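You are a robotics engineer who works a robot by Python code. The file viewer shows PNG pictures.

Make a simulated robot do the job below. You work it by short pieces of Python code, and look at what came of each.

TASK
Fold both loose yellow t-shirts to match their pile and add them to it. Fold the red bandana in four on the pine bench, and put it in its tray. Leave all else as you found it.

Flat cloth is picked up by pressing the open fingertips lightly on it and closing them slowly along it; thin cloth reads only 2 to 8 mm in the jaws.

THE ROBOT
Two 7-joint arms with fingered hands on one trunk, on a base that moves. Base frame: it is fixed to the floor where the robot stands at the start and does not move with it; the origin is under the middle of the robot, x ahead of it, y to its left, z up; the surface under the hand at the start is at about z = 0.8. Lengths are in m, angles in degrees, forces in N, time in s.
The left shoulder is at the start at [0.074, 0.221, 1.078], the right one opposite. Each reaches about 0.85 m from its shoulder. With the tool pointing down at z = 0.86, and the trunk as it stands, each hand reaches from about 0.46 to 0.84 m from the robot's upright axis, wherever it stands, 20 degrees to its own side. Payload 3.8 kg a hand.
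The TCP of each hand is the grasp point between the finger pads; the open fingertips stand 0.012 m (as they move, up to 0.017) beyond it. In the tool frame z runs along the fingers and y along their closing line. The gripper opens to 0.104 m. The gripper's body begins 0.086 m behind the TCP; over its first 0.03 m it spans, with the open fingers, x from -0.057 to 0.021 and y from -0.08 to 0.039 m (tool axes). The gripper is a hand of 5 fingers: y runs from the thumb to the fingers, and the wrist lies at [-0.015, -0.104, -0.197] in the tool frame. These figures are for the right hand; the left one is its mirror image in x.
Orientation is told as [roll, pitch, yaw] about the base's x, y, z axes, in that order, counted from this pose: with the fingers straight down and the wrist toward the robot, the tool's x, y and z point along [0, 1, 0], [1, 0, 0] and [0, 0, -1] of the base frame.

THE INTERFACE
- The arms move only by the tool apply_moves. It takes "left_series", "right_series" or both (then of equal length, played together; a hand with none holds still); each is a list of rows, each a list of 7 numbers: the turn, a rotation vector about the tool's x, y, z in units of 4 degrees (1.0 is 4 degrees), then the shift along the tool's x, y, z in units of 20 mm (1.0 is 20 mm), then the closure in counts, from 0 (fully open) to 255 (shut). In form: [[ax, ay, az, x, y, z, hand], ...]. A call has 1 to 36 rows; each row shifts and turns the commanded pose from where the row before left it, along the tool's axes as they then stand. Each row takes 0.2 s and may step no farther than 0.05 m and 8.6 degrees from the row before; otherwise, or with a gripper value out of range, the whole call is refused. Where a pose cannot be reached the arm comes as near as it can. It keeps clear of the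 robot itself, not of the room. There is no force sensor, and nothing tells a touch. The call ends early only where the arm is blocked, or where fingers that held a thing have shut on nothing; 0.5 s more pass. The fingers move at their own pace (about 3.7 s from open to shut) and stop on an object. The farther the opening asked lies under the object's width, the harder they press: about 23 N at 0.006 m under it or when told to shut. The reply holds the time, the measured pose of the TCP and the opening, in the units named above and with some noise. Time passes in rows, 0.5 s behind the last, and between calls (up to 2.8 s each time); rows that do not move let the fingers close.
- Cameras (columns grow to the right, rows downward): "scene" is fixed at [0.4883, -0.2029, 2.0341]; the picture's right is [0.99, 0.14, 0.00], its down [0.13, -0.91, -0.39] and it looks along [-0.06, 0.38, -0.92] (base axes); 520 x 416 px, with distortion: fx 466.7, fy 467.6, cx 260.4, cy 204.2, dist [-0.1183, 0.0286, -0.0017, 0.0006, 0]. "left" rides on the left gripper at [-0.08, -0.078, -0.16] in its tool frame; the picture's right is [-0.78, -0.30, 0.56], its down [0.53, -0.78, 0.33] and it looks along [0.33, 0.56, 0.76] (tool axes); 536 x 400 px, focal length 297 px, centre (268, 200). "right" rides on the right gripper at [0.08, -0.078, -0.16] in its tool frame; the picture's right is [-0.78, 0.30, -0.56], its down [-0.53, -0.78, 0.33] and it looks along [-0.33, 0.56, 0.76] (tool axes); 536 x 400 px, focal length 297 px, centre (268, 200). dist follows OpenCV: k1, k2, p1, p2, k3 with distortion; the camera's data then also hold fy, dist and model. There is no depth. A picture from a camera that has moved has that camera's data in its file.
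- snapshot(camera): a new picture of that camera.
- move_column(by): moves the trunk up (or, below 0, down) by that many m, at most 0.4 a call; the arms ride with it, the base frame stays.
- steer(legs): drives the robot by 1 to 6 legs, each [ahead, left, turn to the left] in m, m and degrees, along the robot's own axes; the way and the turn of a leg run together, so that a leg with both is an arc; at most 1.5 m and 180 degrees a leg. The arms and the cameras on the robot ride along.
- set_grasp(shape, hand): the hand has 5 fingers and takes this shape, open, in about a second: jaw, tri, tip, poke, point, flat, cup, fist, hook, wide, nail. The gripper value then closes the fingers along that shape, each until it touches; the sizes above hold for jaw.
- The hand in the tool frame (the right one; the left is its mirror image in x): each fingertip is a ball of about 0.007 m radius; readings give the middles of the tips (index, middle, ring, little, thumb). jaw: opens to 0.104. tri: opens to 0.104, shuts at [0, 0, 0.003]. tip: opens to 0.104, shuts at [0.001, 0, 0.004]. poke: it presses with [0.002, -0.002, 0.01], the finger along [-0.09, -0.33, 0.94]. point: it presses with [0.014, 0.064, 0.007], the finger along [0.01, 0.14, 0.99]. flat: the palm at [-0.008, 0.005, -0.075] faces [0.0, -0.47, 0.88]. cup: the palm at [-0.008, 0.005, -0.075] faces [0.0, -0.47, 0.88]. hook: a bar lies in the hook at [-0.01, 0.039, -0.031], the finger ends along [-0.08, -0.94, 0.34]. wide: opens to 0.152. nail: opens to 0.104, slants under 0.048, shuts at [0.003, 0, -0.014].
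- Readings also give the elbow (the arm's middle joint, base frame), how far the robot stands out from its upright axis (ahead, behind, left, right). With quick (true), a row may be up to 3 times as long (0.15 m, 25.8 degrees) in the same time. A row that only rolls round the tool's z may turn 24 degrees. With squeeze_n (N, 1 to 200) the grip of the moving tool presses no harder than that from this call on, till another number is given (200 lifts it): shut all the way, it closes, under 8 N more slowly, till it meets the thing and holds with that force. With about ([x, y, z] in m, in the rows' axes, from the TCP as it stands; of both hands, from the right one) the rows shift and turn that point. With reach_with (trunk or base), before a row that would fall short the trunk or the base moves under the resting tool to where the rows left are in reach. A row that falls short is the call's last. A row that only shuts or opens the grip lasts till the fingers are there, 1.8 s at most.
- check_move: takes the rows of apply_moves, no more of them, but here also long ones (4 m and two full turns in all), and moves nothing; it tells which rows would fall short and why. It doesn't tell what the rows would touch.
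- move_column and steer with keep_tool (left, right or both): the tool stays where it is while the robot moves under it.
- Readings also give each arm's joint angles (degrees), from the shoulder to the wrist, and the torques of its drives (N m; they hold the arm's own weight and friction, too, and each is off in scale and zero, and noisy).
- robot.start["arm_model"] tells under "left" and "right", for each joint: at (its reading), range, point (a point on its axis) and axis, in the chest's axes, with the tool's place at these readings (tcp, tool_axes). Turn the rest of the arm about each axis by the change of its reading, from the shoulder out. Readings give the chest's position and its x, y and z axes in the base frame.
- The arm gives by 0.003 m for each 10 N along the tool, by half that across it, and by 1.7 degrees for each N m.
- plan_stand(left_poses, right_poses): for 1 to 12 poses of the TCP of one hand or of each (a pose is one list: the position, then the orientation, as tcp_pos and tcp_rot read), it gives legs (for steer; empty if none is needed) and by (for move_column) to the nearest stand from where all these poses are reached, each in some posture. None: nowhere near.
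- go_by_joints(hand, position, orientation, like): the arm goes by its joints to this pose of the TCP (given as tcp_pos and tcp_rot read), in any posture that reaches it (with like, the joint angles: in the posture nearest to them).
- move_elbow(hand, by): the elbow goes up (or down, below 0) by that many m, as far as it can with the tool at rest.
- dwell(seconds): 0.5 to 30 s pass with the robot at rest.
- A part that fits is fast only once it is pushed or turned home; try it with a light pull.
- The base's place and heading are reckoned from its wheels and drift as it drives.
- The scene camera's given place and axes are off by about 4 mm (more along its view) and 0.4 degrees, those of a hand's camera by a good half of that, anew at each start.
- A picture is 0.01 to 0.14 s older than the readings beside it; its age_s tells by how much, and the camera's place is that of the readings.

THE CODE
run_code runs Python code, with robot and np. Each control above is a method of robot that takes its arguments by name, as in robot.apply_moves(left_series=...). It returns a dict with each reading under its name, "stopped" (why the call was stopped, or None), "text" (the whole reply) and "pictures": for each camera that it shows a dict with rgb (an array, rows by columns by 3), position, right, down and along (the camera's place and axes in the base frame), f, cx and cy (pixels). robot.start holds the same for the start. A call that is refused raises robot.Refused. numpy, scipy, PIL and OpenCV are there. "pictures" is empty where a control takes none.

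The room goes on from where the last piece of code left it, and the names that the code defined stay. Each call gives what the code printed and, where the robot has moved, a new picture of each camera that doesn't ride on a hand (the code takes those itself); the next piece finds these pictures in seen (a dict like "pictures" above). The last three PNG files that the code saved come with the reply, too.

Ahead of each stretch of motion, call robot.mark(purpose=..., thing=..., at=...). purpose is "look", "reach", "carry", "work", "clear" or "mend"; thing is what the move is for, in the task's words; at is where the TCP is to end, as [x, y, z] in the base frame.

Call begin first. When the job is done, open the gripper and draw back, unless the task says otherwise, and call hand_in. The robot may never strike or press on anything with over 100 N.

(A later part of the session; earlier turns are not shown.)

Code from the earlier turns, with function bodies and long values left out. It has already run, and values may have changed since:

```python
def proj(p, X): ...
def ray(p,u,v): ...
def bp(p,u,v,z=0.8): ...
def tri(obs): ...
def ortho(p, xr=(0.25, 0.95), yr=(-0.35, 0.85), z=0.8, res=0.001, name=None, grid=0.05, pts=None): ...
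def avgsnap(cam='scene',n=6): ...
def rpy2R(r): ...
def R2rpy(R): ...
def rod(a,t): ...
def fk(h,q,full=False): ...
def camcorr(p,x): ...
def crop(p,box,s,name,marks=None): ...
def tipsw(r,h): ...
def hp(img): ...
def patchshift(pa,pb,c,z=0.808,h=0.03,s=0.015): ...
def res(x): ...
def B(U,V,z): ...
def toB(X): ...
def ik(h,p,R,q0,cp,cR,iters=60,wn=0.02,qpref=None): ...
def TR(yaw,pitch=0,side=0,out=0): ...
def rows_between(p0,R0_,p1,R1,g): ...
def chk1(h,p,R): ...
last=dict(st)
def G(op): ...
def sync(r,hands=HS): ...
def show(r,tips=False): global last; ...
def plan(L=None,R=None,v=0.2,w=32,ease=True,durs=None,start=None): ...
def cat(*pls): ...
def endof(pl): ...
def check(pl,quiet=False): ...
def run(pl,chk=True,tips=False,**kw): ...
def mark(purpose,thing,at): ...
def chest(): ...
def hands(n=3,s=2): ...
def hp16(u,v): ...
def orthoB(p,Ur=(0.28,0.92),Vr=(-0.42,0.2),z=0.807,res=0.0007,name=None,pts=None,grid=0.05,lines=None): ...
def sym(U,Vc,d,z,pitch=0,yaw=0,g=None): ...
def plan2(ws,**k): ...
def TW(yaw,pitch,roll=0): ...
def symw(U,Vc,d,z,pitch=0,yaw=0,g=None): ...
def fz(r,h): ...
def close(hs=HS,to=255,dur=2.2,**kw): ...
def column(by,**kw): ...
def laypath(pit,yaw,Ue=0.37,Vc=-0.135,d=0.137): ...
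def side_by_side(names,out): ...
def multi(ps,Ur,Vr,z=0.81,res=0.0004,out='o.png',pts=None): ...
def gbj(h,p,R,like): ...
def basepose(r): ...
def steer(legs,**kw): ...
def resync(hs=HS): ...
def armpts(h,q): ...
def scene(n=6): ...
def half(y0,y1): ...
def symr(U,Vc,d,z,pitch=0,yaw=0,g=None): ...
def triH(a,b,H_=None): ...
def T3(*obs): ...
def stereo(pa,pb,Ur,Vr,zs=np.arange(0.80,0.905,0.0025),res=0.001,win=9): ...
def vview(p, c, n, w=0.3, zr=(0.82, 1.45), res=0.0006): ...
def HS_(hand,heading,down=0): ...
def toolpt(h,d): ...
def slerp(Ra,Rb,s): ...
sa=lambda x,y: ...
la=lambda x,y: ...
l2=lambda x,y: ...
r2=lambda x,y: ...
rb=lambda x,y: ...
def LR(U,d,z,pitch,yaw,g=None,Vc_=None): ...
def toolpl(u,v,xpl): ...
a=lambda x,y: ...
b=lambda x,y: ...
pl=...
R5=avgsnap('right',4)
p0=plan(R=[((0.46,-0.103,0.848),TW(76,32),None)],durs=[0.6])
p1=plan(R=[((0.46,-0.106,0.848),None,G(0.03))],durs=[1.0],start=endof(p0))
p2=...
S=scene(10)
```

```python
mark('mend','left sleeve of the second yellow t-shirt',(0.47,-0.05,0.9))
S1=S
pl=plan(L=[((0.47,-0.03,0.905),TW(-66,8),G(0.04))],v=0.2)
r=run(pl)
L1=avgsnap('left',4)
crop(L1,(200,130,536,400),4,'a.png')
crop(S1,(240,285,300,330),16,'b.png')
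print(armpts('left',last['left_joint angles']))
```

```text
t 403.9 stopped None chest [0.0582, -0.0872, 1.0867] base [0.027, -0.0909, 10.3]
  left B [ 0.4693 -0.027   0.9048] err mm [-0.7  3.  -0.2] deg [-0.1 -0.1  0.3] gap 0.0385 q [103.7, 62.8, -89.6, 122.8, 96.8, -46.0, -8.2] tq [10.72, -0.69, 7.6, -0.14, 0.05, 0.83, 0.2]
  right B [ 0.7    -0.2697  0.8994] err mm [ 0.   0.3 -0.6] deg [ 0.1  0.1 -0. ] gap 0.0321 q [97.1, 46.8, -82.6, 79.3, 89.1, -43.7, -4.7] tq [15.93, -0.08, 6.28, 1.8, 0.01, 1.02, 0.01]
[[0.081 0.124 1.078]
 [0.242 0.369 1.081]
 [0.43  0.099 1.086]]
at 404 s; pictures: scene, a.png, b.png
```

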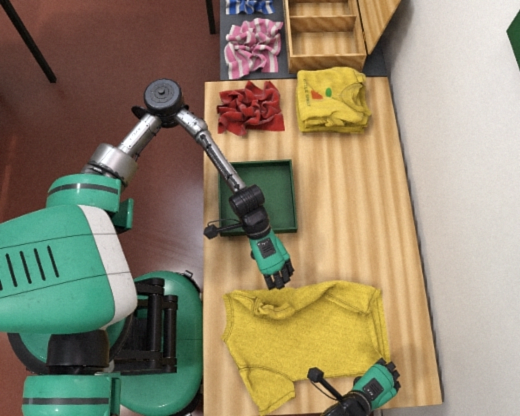

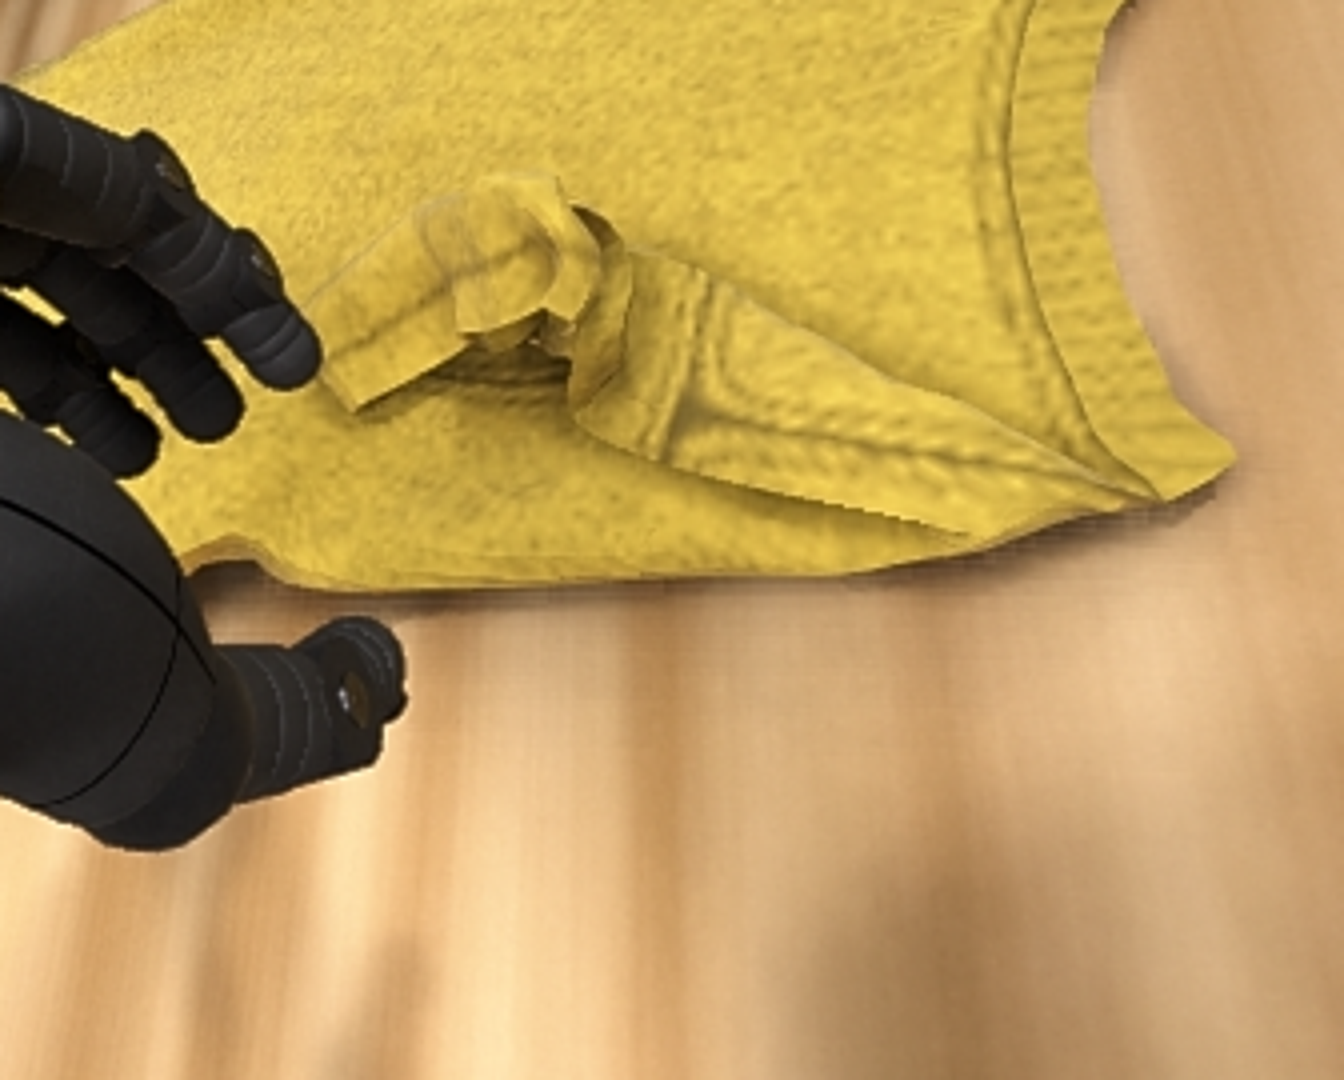

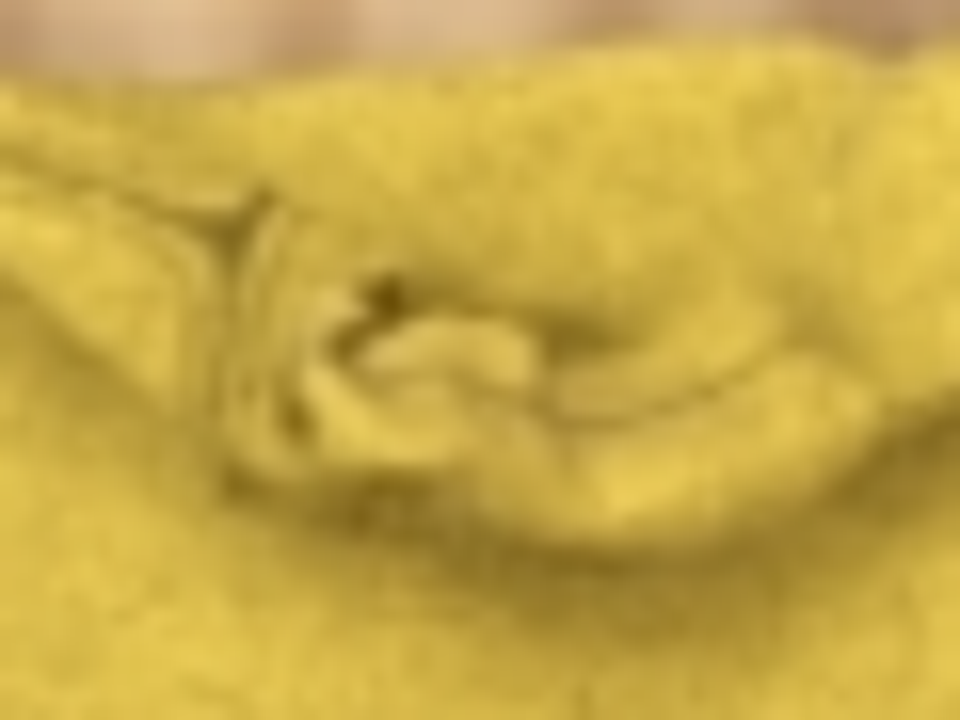

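```python
a=lambda x,y:(L1,200+x/4-0.5,130+y/4-0.5)
b=lambda x,y:(S1,240+x/16-0.5,285+y/16-0.5)
for n,p,q in [('cuff kink',(462,332),(530,335)),('cuff near',(548,305),(385,335)),('low corner',(355,412),(765,300)),('stitch low',(325,365),(790,340)),('shoulder pt',(690,420),(235,232)),('top',(555,178),(315,440))]:
    print(n,T3(a(*p),b(*q)))
```

```text
cuff kink (array([ 0.482, -0.086,  0.84 ]), [(np.float64(-3.9), np.float64(3.0)), (np.float64(-1.4), np.float64(1.1))])
cuff near (array([ 0.459, -0.086,  0.845]), [(np.float64(-4.4), np.float64(3.0)), (np.float64(-1.4), np.float64(1.0))])
low corner (array([ 0.522, -0.079,  0.823]), [(np.float64(-3.1), np.float64(2.7)), (np.float64(-1.1), np.float64(1.2))])
stitch low (array([ 0.525, -0.088,  0.834]), [(np.float64(-3.2), np.float64(2.8)), (np.float64(-1.2), np.float64(1.2))])
shoulder pt (array([ 0.436, -0.064,  0.826]), [(np.float64(-4.2), np.float64(2.5)), (np.float64(-1.3), np.float64(0.8))])
top (array([ 0.448, -0.104,  0.864]), [(np.float64(-3.6), np.float64(2.3)), (np.float64(-1.2), np.float64(0.7))])
at 404 s; pictures: none, as the robot has not moved
```

```python
p0=plan(L=[((0.463,-0.085,0.862),TW(-72,25),G(0.04)),((0.466,-0.096,0.846),TW(-72,25),None)],v=0.09)
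r=run(p0)
L2=avgsnap('left',2)
r=close(['left'],dur=1.9)
L3=avgsnap('left',3)
crop(L2,(180,150,420,370),4,'a.png')
crop(L3,(180,150,420,370),4,'b.png')
```

```text
t 405.9 stopped None chest [0.0581, -0.0873, 1.0869] base [0.027, -0.0909, 10.3]
  left B [ 0.4644 -0.0934  0.8457] err mm [-1.6  2.6 -0.3] deg [-0.1 -0.3  0.3] gap 0.0385 q [89.5, 58.7, -92.7, 120.5, 99.6, -21.1, -25.7] tq [11.56, 0.74, 7.3, 2.04, 0.09, 1.0, 0.23]
  right B [ 0.7    -0.2698  0.8996] err mm [ 0.   0.2 -0.4] deg [ 0.1  0.1 -0. ] gap 0.0321 q [97.1, 46.8, -82.6, 79.3, 89.1, -43.7, -4.7] tq [15.75, 0.09, 6.14, 1.69, 0.0, 1.03, 0.0]
t 408.6 stopped None chest [0.0582, -0.0873, 1.0869] base [0.027, -0.0909, 10.3]
  left B [ 0.4645 -0.0934  0.8459] err mm [-1.5  2.6 -0.1] deg [-0.1 -0.3  0.3] gap 0.0066 q [89.5, 58.7, -92.7, 120.5, 99.6, -21.1, -25.6] tq [11.18, 0.74, 7.44, 1.84, 0.18, 0.89, 0.18]
     tips [[-0.0064, 0.0097, 0.0035], [0.0111, 0.0063, 0.0009], [0.0276, 0.0065, -0.0004], [0.0424, 0.0086, -0.0105], [0.0001, 0.0045, -0.0029]]
  right B [ 0.7001 -0.2699  0.8994] err mm [ 0.1  0.1 -0.6] deg [ 0.1  0.1 -0. ] gap 0.0321 q [97.1, 46.8, -82.6, 79.3, 89.1, -43.7, -4.7] tq [16.0, -0.11, 6.25, 1.72, 0.02, 1.0, -0.01]
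     tips [[0.0061, 0.0226, 0.0039], [-0.0106, 0.0228, 0.0033], [-0.0282, 0.0233, 0.0], [-0.0437, 0.0248, -0.0116], [0.0002, -0.0235, 0.0028]]
at 409 s; pictures: scene, a.png, b.png
```

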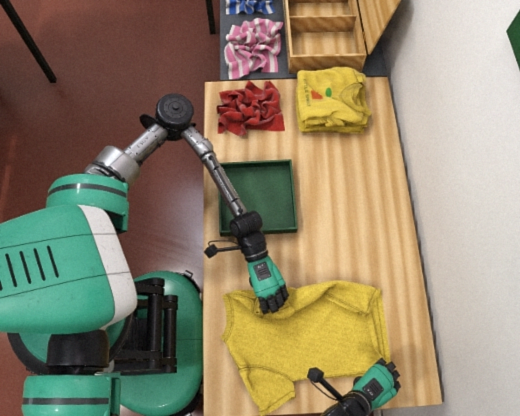

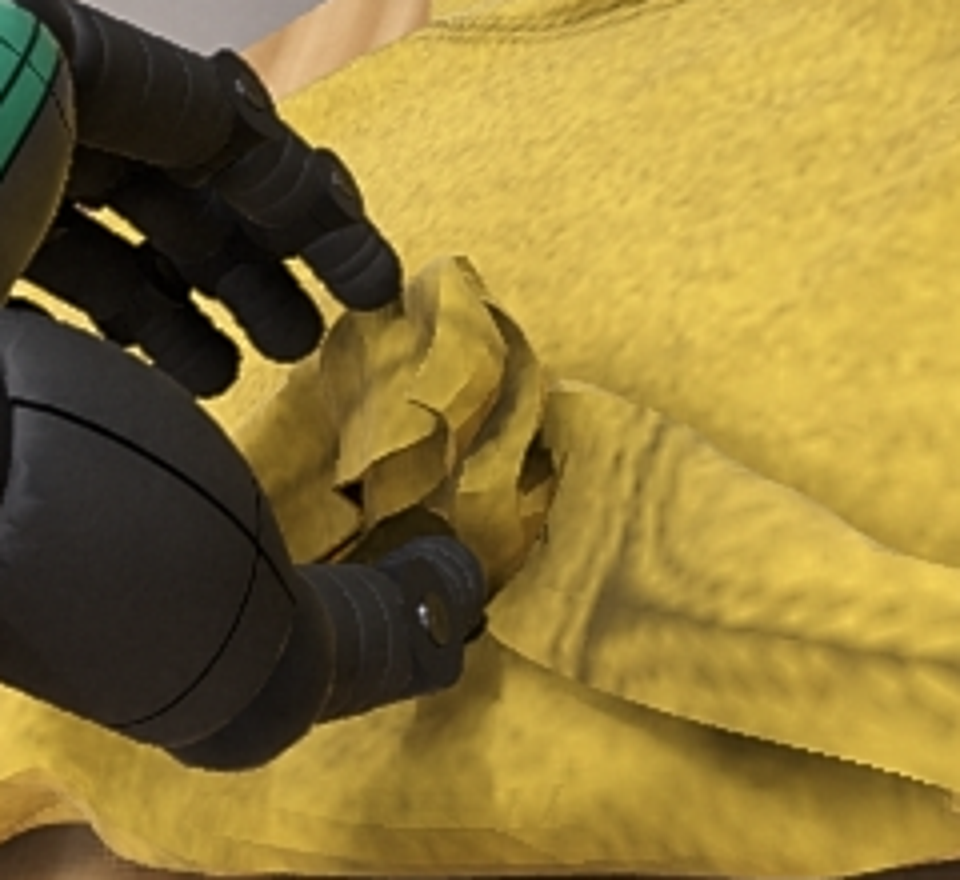

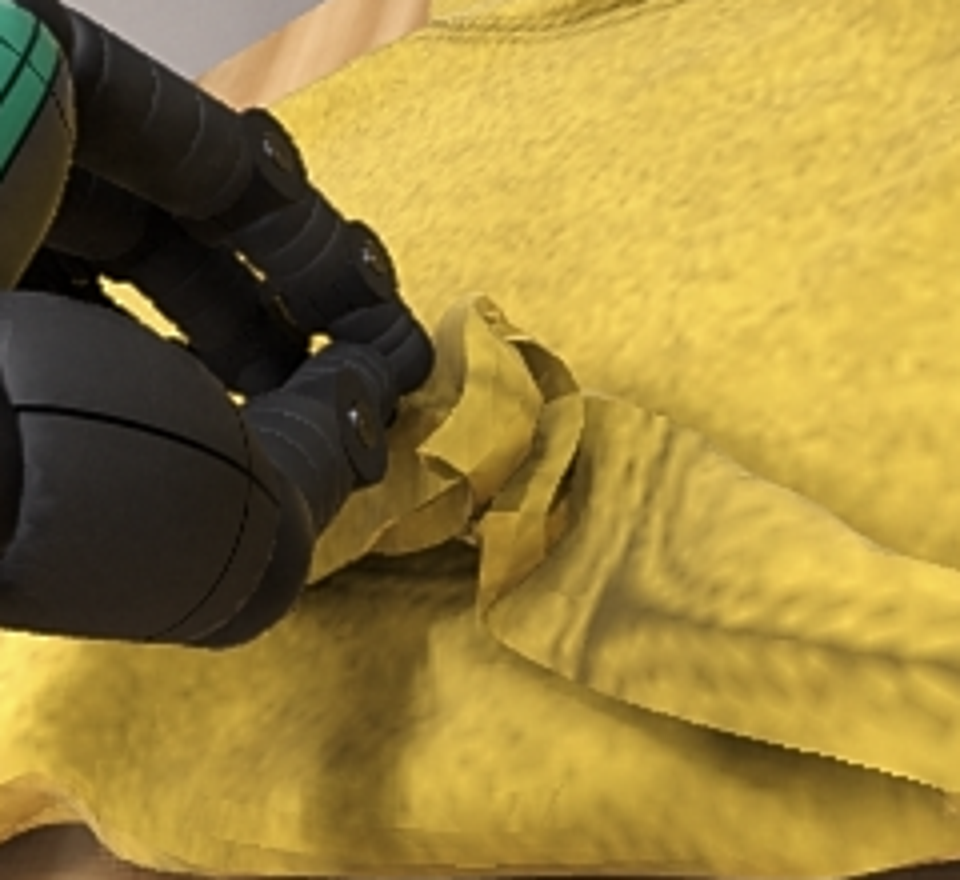

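```python
a=lambda x,y:(L1,200+x/4-0.5,130+y/4-0.5)
b=lambda x,y:(L2,180+x/4-0.5,150+y/4-0.5)
for n,p,q in [('cuff kink',(462,332),(338,485)),('cuff near',(548,305),(443,415)),('shoulder pt',(690,420),(600,603)),('top',(555,178),(465,257)),('fold pt',(575,418),(488,628)),('dark',(545,342),(470,520))]:
    print(n,T3(a(*p),b(*q)))
for (x,y) in [(420,455),(470,490),(385,545),(310,585),(480,300),(475,535)]:
    print((x,y),[np.round(toB(bp(L3,180+x/4,150+y/4,z))[:2],3) for z in (0.82,0.83,0.84)])
S=scene(8)
crop(S,(240,275,300,330),16,'b.png')
```

```text
cuff kink (array([ 0.48 , -0.09 ,  0.837]), [(np.float64(-0.0), np.float64(0.0)), (np.float64(0.1), np.float64(-0.1))])
cuff near (array([ 0.455, -0.091,  0.842]), [(np.float64(1.3), np.float64(-2.2)), (np.float64(-1.7), np.float64(3.0))])
shoulder pt (array([ 0.432, -0.064,  0.829]), [(np.float64(0.0), np.float64(-0.0)), (np.float64(-0.0), np.float64(0.0))])
top (array([ 0.451, -0.118,  0.849]), [(np.float64(1.3), np.float64(-1.8)), (np.float64(-1.6), np.float64(2.3))])
fold pt (array([ 0.465, -0.076,  0.811]), [(np.float64(-0.3), np.float64(1.0)), (np.float64(0.5), np.float64(-1.4))])
dark (array([ 0.473, -0.097,  0.81 ]), [(np.float64(-0.2), np.float64(0.5)), (np.float64(0.3), np.float64(-0.7))])
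(420, 455) [array([ 0.478, -0.105]), array([ 0.468, -0.097]), array([ 0.459, -0.088])]
(470, 490) [array([ 0.465, -0.095]), array([ 0.456, -0.087]), array([ 0.448, -0.079])]
(385, 545) [array([ 0.482, -0.088]), array([ 0.472, -0.08 ]), array([ 0.462, -0.073])]
(310, 585) [array([ 0.499, -0.083]), array([ 0.488, -0.076]), array([ 0.477, -0.068])]
(480, 300) [array([ 0.47, -0.14]), array([ 0.461, -0.129]), array([ 0.452, -0.117])]
(475, 535) [array([ 0.462, -0.086]), array([ 0.454, -0.078]), array([ 0.445, -0.071])]
at 409 s; pictures: b.png
```

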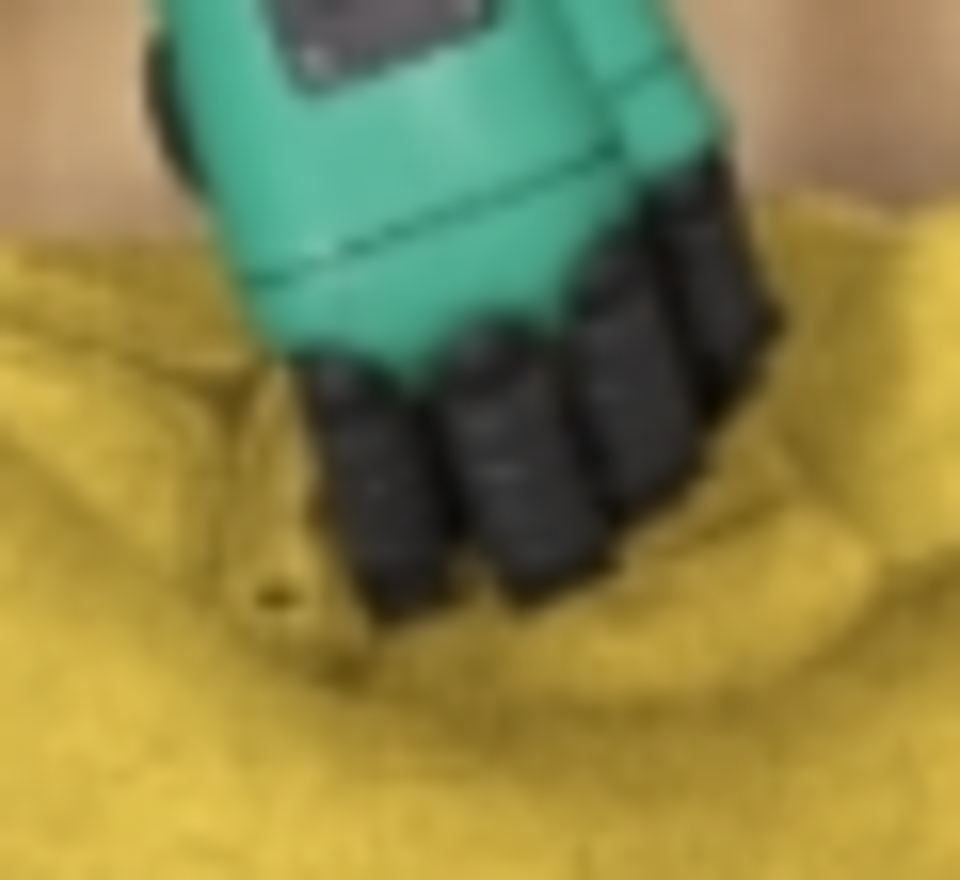

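```python
def tcp_for(pt,R,off):
    return tuple(np.array(pt)-toB(R@np.array(off)))
Rw=TW(-78,24); th=(0,-0.0395,0.003)
g=G(0.065)
w0=(tcp_for((0.474,-0.058,0.842),Rw,th),Rw,g)
w1=(tcp_for((0.478,-0.064,0.8195),Rw,th),Rw,g)
w2=(tcp_for((0.476,-0.12,0.819),Rw,th),Rw,g)
w3=(tcp_for((0.472,-0.182,0.817),Rw,th),Rw,g)
w4=(tcp_for((0.47,-0.20,0.87),TW(-72,12),th),TW(-72,12),g)
print(np.round([w[0] for w in (w0,w1,w2,w3,w4)],3))
p0=plan(L=[w0,w1],durs=[1.5,0.6])
p1=plan(L=[w2,w3,w4],start=endof(p0),v=0.08)
check(cat(p0,p1))
```

```text
[[ 0.481 -0.092  0.861]
 [ 0.485 -0.098  0.838]
 [ 0.483 -0.154  0.838]
 [ 0.479 -0.216  0.836]
 [ 0.482 -0.236  0.881]]
check 30 rows: every row is in reach
at 409 s; pictures: scene
```

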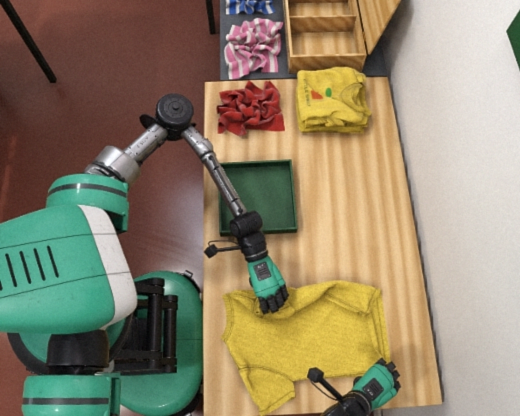

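```python
mark('mend','left sleeve of the second yellow t-shirt',(0.479,-0.216,0.836))
r=run(p0)
L2=avgsnap('left',2)
r=run(p1)
S=scene(8); L3=avgsnap('left',3)
crop(L2,(150,130,420,400),3,'a.png')
orthoB(S,(0.30,0.84),(-0.38,0.08),z=0.815,res=0.0005,name='b.png')
crop(L3,(0,0,536,400),2,'c.png')
```

```text
t 412.5 stopped None chest [0.0582, -0.0873, 1.0869] base [0.027, -0.0909, 10.3]
  left B [ 0.4838 -0.0953  0.8383] err mm [-1.4  2.8 -0. ] deg [-0.3 -0.1  0.3] gap 0.0647 q [84.0, 54.1, -85.7, 111.7, 113.4, -29.5, -43.8] tq [11.77, 0.56, 7.95, 1.8, 0.39, 0.75, 0.13]
  right B [ 0.7001 -0.2699  0.8994] err mm [ 0.1  0.1 -0.6] deg [ 0.1  0.1 -0. ] gap 0.0321 q [97.1, 46.8, -82.6, 79.3, 89.1, -43.7, -4.7] tq [15.8, -0.04, 6.23, 1.71, 0.01, 1.01, 0.01]
t 415.6 stopped None chest [0.0582, -0.0872, 1.0867] base [0.027, -0.0909, 10.3]
  left B [ 0.4793 -0.2328  0.8813] err mm [-2.5  3.4  0.2] deg [-0.3  0.1  0.3] gap 0.0649 q [107.0, 25.6, -98.5, 104.5, 82.6, -33.8, 12.0] tq [13.63, -0.4, 8.37, -0.33, -0.08, 0.96, 0.12]
  right B [ 0.7    -0.2697  0.8993] err mm [ 0.   0.3 -0.7] deg [ 0.1  0.1 -0. ] gap 0.0321 q [97.1, 46.8, -82.6, 79.3, 89.1, -43.7, -4.7] tq [16.08, 0.03, 6.3, 1.88, -0.01, 1.01, 0.02]
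at 416 s; pictures: scene, a.png, b.png, c.png
```

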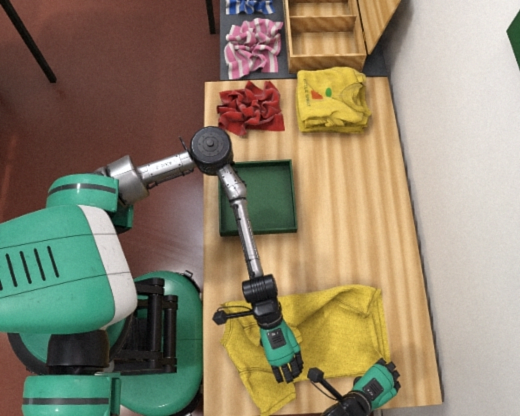

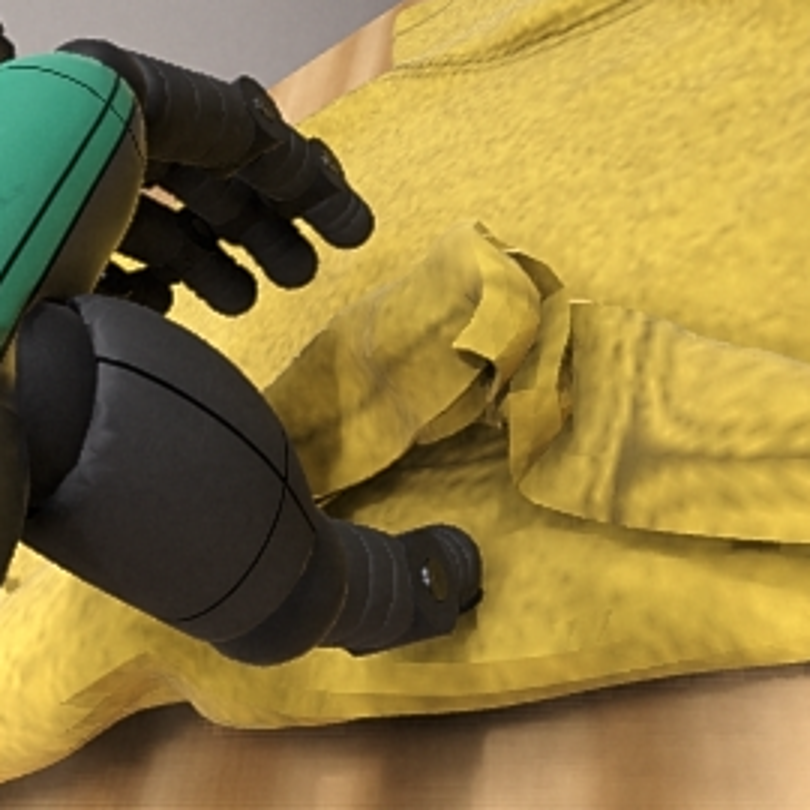

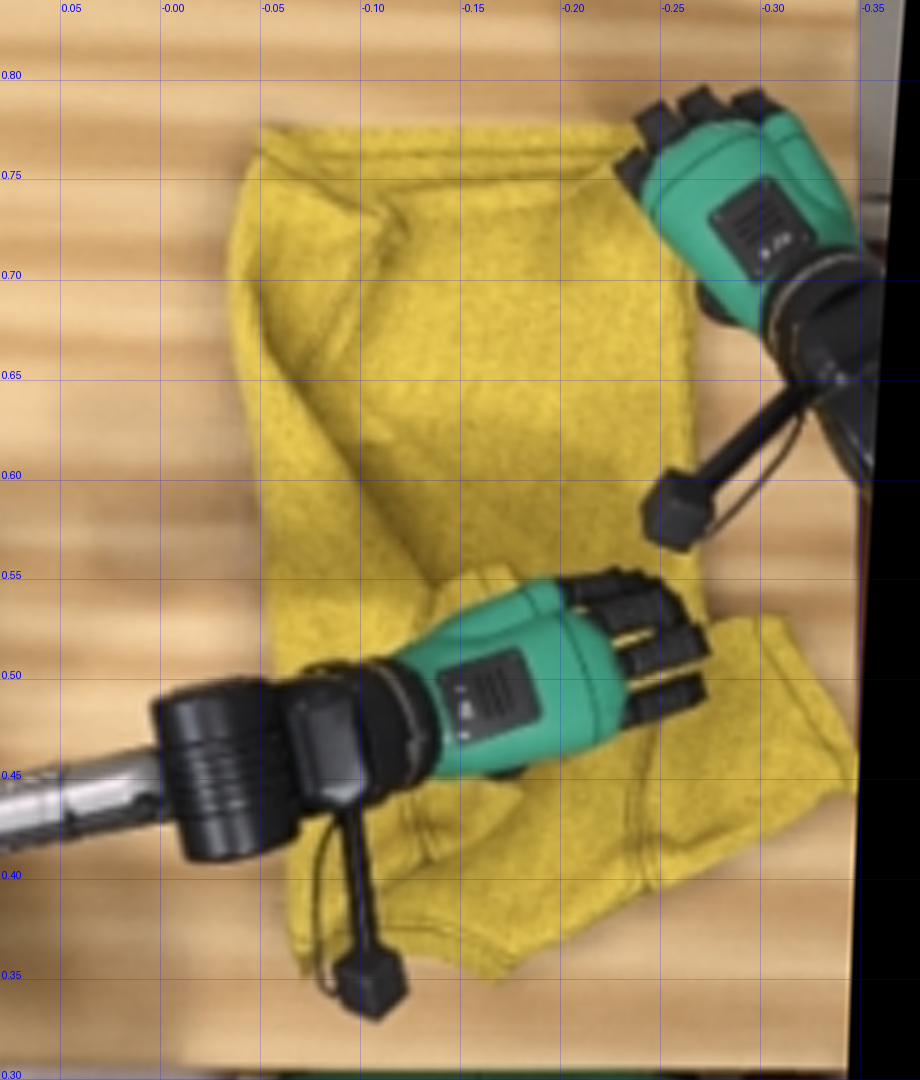

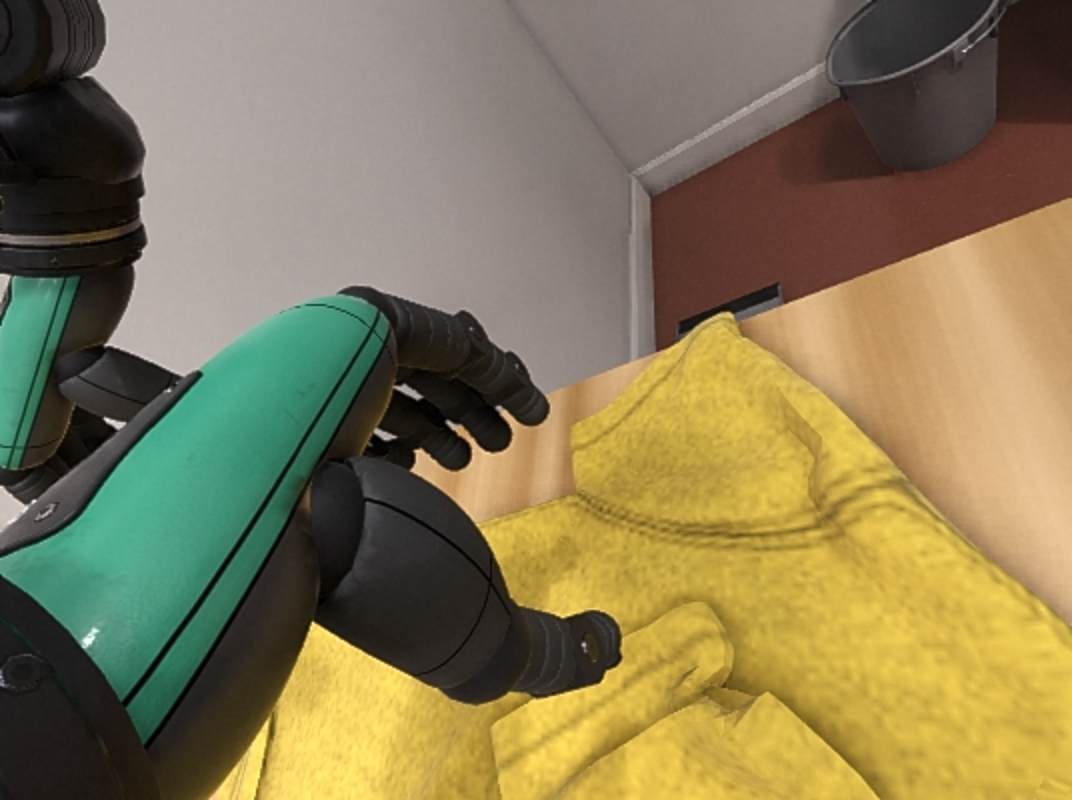

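```python
multi([S,L3],(0.36,0.60),(-0.27,-0.03),z=0.82,res=0.0004,out='a.png')
crop(L3,(220,270,460,400),5,'b.png')
for (x,y) in [(715,605),(733,660),(495,722),(600,650),(720,692),(770,695)]:
    print((x,y),[np.round(toB(bp(L3,x/2,y/2,z))[:2],3) for z in (0.81,0.825,0.84)])
```

```text
(715, 605) [array([ 0.456, -0.218]), array([ 0.45 , -0.213]), array([ 0.443, -0.209])]
(733, 660) [array([ 0.451, -0.199]), array([ 0.445, -0.196]), array([ 0.44 , -0.192])]
(495, 722) [array([ 0.556, -0.181]), array([ 0.543, -0.179]), array([ 0.53 , -0.177])]
(600, 650) [array([ 0.505, -0.206]), array([ 0.495, -0.202]), array([ 0.486, -0.198])]
(720, 692) [array([ 0.457, -0.189]), array([ 0.451, -0.187]), array([ 0.444, -0.184])]
(770, 695) [array([ 0.44 , -0.188]), array([ 0.435, -0.185]), array([ 0.43 , -0.183])]
at 416 s; pictures: a.png, b.png
```

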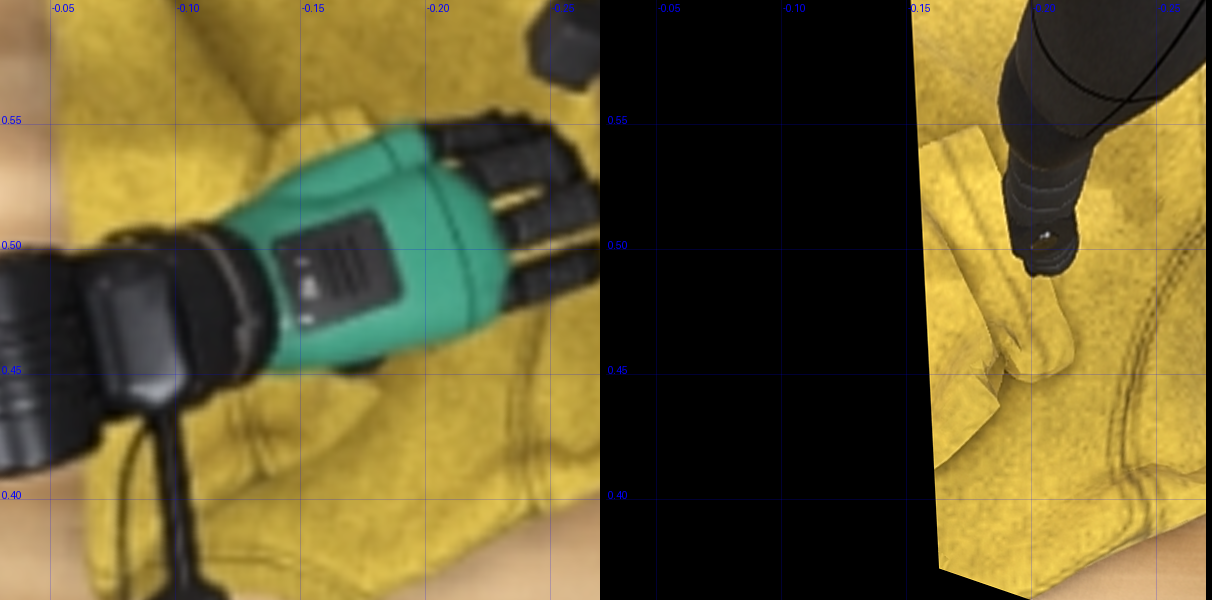

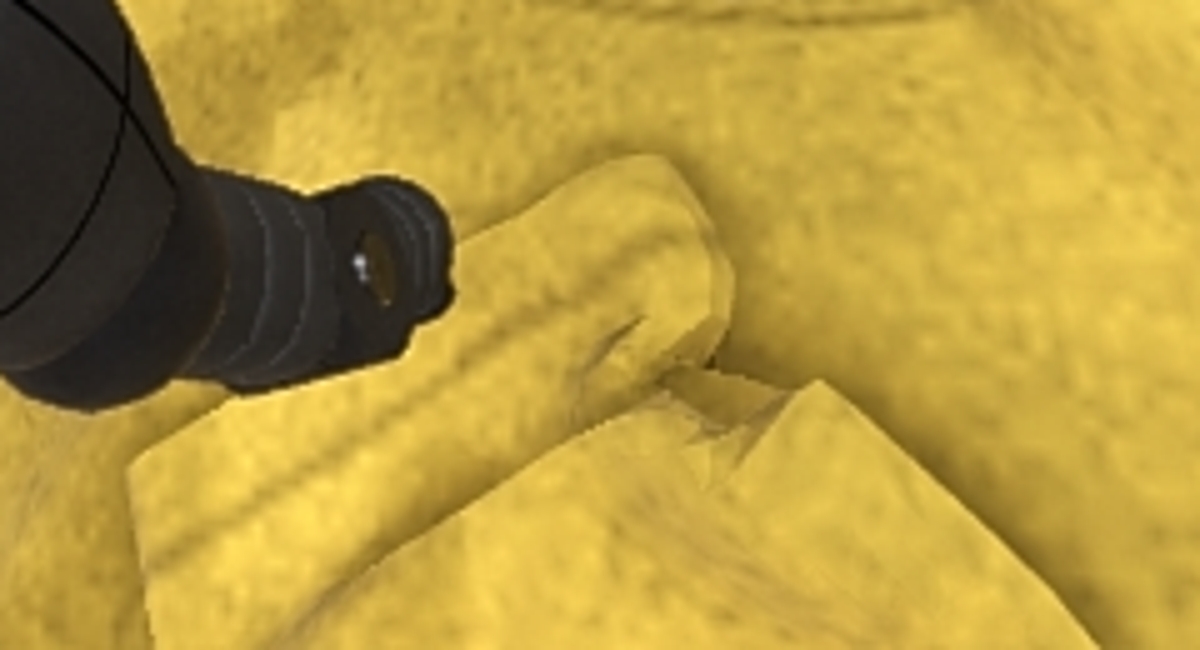

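```python
mark('mend','left sleeve of the second yellow t-shirt',(0.466,-0.203,0.82))
p0=plan(L=[((0.467,-0.205,0.85),TW(-70,-10),G(0.034))],durs=[1.2])
r=run(p0)
L4=avgsnap('left',4)
crop(L4,(180,170,460,400),4,'a.png')
```

```text
t 417.9 stopped None chest [0.0587, -0.0872, 1.0862] base [0.027, -0.0909, 10.3]
  left B [ 0.4655 -0.2024  0.8503] err mm [-1.5  2.6  0.3] deg [-0.1 -0.1  0.3] gap 0.0339 q [112.0, 17.0, -101.9, 97.3, 92.7, -53.1, 10.9] tq [14.49, 0.62, 8.13, -0.66, -0.11, 0.55, 0.19]
  right B [ 0.7002 -0.27    0.8994] err mm [ 0.2  0.  -0.6] deg [ 0.1  0.1 -0. ] gap 0.0321 q [97.2, 46.8, -82.5, 79.4, 89.1, -43.7, -4.6] tq [15.8, -0.15, 6.34, 1.82, 0.02, 1.01, 0.0]
at 418 s; pictures: scene, a.png
```

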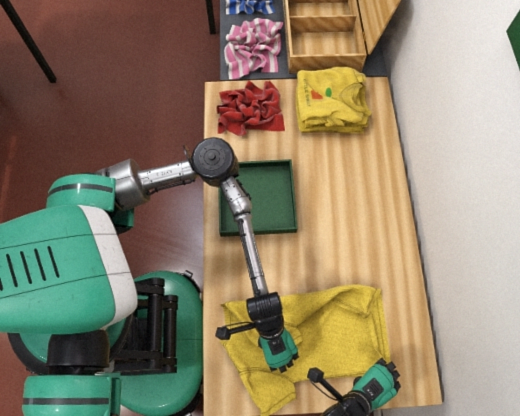

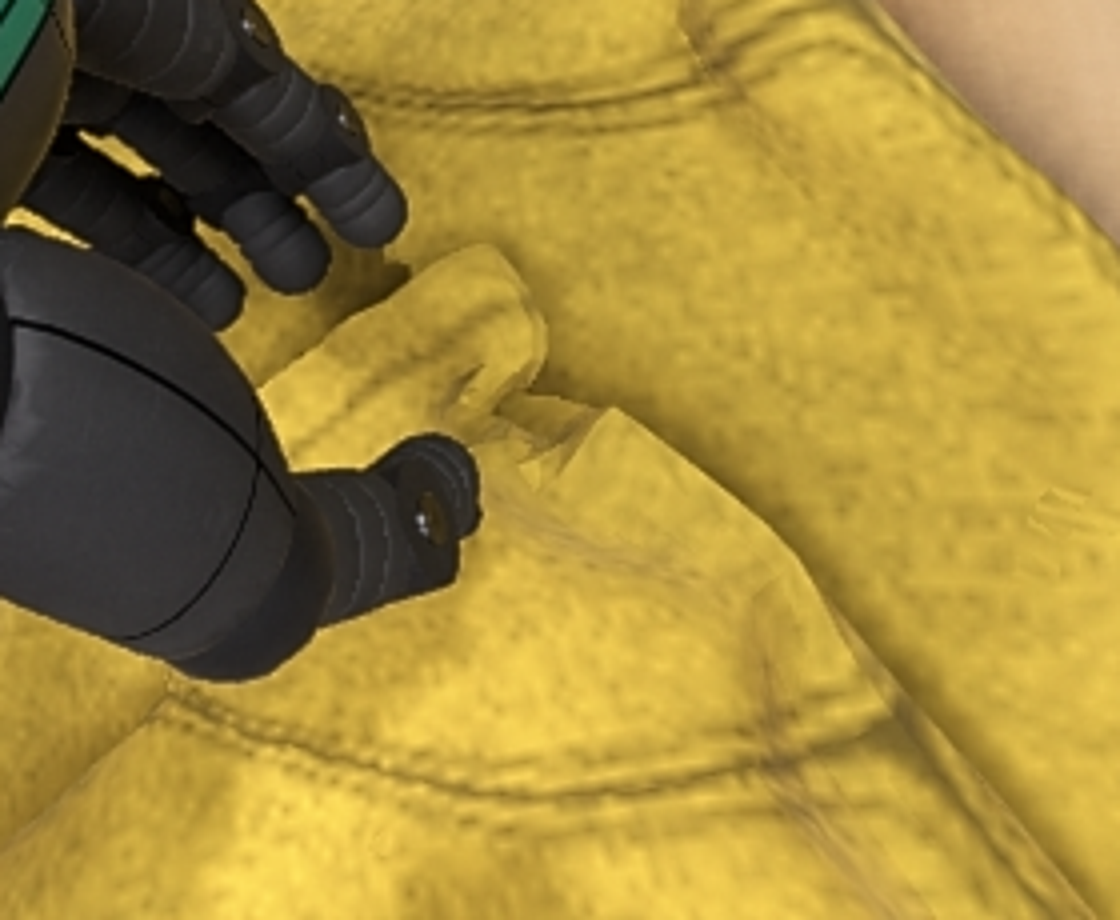

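```python
a=lambda x,y:(L3,220+x/5-0.5,270+y/5-0.5)
b=lambda x,y:(L4,180+x/4-0.5,170+y/4-0.5)
for n,p,q in [('tip',(655,155),(490,245)),('side',(733,285),(546,335)),('groove',(645,317),(480,367)),('ridge corner',(822,380),(612,408)),('stitch end',(680,238),(505,300))]:
    print(n,T3(a(*p),b(*q)))
```

```text
tip (array([ 0.462, -0.221,  0.807]), [(np.float64(0.4), np.float64(-0.1)), (np.float64(-0.4), np.float64(0.1))])
side (array([ 0.454, -0.203,  0.804]), [(np.float64(-0.4), np.float64(0.0)), (np.float64(0.3), np.float64(-0.1))])
groove (array([ 0.466, -0.199,  0.809]), [(np.float64(-0.9), np.float64(0.1)), (np.float64(0.8), np.float64(-0.2))])
ridge corner (array([ 0.439, -0.188,  0.819]), [(np.float64(-0.8), np.float64(0.1)), (np.float64(0.6), np.float64(-0.2))])
stitch end (array([ 0.464, -0.212,  0.798]), [(np.float64(-0.3), np.float64(0.0)), (np.float64(0.2), np.float64(-0.1))])
at 418 s; pictures: none, as the robot has not moved
```

```python
p0=plan(L=[((0.459,-0.190,0.821),TW(-70,-4),None)],durs=[0.9])
r=run(p0)
r=close(['left'],dur=1.8)
L5=avgsnap('left',3)
p1=plan(L=[((0.459,-0.175,0.85),TW(-70,-4),None)],durs=[0.8])
r=run(p1)
L6=avgsnap('left',3)
crop(L5,(180,170,460,400),3,'a.png')
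crop(L6,(180,170,460,400),3,'b.png')
```

```text
t 419.5 stopped None chest [0.0586, -0.0872, 1.0862] base [0.027, -0.0909, 10.3]
  left B [ 0.4576 -0.1873  0.8214] err mm [-1.4  2.7  0.4] deg [-0.   0.1  0.2] gap 0.0343 q [108.8, 23.7, -104.5, 105.1, 83.8, -44.7, 14.8] tq [13.6, 0.53, 7.89, 0.03, -0.12, 0.61, 0.16]
  right B [ 0.7001 -0.27    0.8994] err mm [ 0.1  0.  -0.6] deg [ 0.1  0.1 -0. ] gap 0.0321 q [97.2, 46.8, -82.5, 79.4, 89.1, -43.7, -4.6] tq [16.04, -0.17, 6.23, 1.74, -0.01, 1.02, 0.01]
t 422.1 stopped None chest [0.0586, -0.0871, 1.0862] base [0.027, -0.0909, 10.3]
  left B [ 0.4576 -0.1871  0.8214] err mm [-1.4  2.9  0.4] deg [-0.   0.1  0.3] gap 0.0059 q [108.8, 23.7, -104.5, 105.0, 83.9, -44.7, 14.7] tq [13.8, -0.09, 8.05, -0.06, -0.08, 0.6, 0.17]
     tips [[-0.0055, 0.0103, 0.004], [0.0114, 0.0074, 0.0025], [0.0278, 0.0061, -0.0004], [0.0432, 0.0082, -0.0119], [-0.0008, -0.0025, -0.0003]]
  right B [ 0.7001 -0.2699  0.8994] err mm [ 0.1  0.1 -0.6] deg [ 0.1  0.1 -0. ] gap 0.0321 q [97.2, 46.8, -82.5, 79.4, 89.1, -43.7, -4.6] tq [15.99, -0.17, 6.27, 1.77, -0.01, 1.0, 0.02]
     tips [[0.0061, 0.0226, 0.0039], [-0.0106, 0.0228, 0.0033], [-0.0282, 0.0233, 0.0], [-0.0437, 0.0248, -0.0116], [0.0002, -0.0235, 0.0028]]
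t 424.4 stopped None chest [0.0584, -0.0871, 1.0867] base [0.027, -0.0909, 10.3]
  left B [ 0.4582 -0.172   0.8505] err mm [-0.8  3.   0.5] deg [-0.   0.1  0.3] gap 0.0004 q [111.7, 27.1, -102.9, 107.5, 88.0, -46.8, 12.4] tq [13.97, -0.41, 8.06, -0.64, -0.03, 0.52, 0.14]
  right B [ 0.7001 -0.2699  0.8993] err mm [ 0.1  0.1 -0.7] deg [ 0.1  0.1 -0. ] gap 0.0321 q [97.1, 46.8, -82.5, 79.3, 89.1, -43.7, -4.7] tq [16.15, -0.19, 6.27, 1.83, 0.0, 1.01, 0.03]
at 424 s; pictures: scene, a.png, b.png
```

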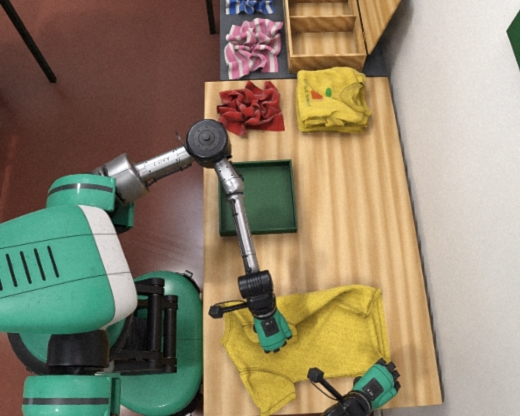

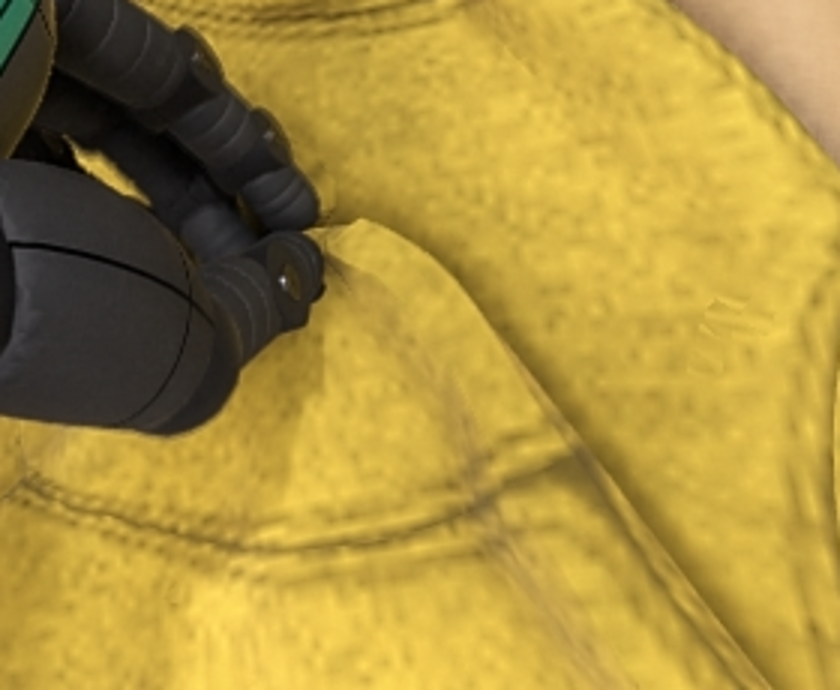

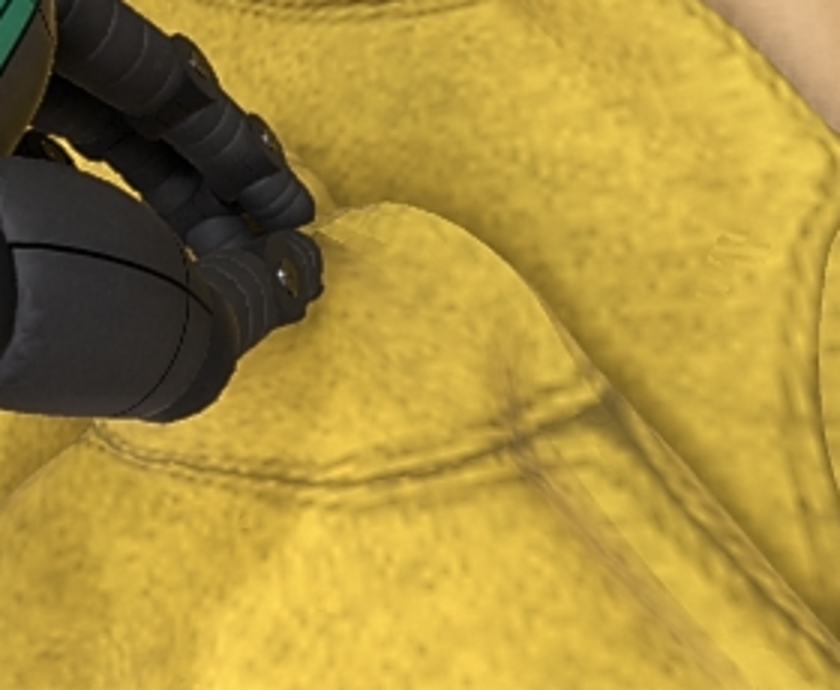

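```python
p1=plan(L=[((0.46,-0.11,0.90),TW(-70,0),None),((0.462,-0.02,0.915),TW(-70,4),None)],v=0.12)
r=run(p1)
S=scene(6); L6=avgsnap('left',3)
orthoB(S,(0.30,0.84),(-0.38,0.08),z=0.815,res=0.0006,name='a.png')
crop(L6,(100,60,536,400),3,'b.png')
```

```text
t 426.9 stopped None chest [0.058, -0.0873, 1.0869] base [0.027, -0.0909, 10.3]
  left B [ 0.4614 -0.0171  0.9155] err mm [-0.6  2.9  0.5] deg [-0.   0.1  0.2] gap 0.0004 q [113.4, 61.9, -96.9, 121.5, 104.5, -49.3, -13.9] tq [10.75, -1.52, 7.49, -0.72, 0.11, 0.67, 0.16]
  right B [ 0.7001 -0.27    0.8994] err mm [ 0.1  0.  -0.6] deg [ 0.1  0.1 -0. ] gap 0.0321 q [97.1, 46.8, -82.6, 79.3, 89.2, -43.6, -4.7] tq [16.13, 0.04, 6.17, 1.86, -0.01, 1.02, 0.02]
at 427 s; pictures: scene, a.png, b.png
```

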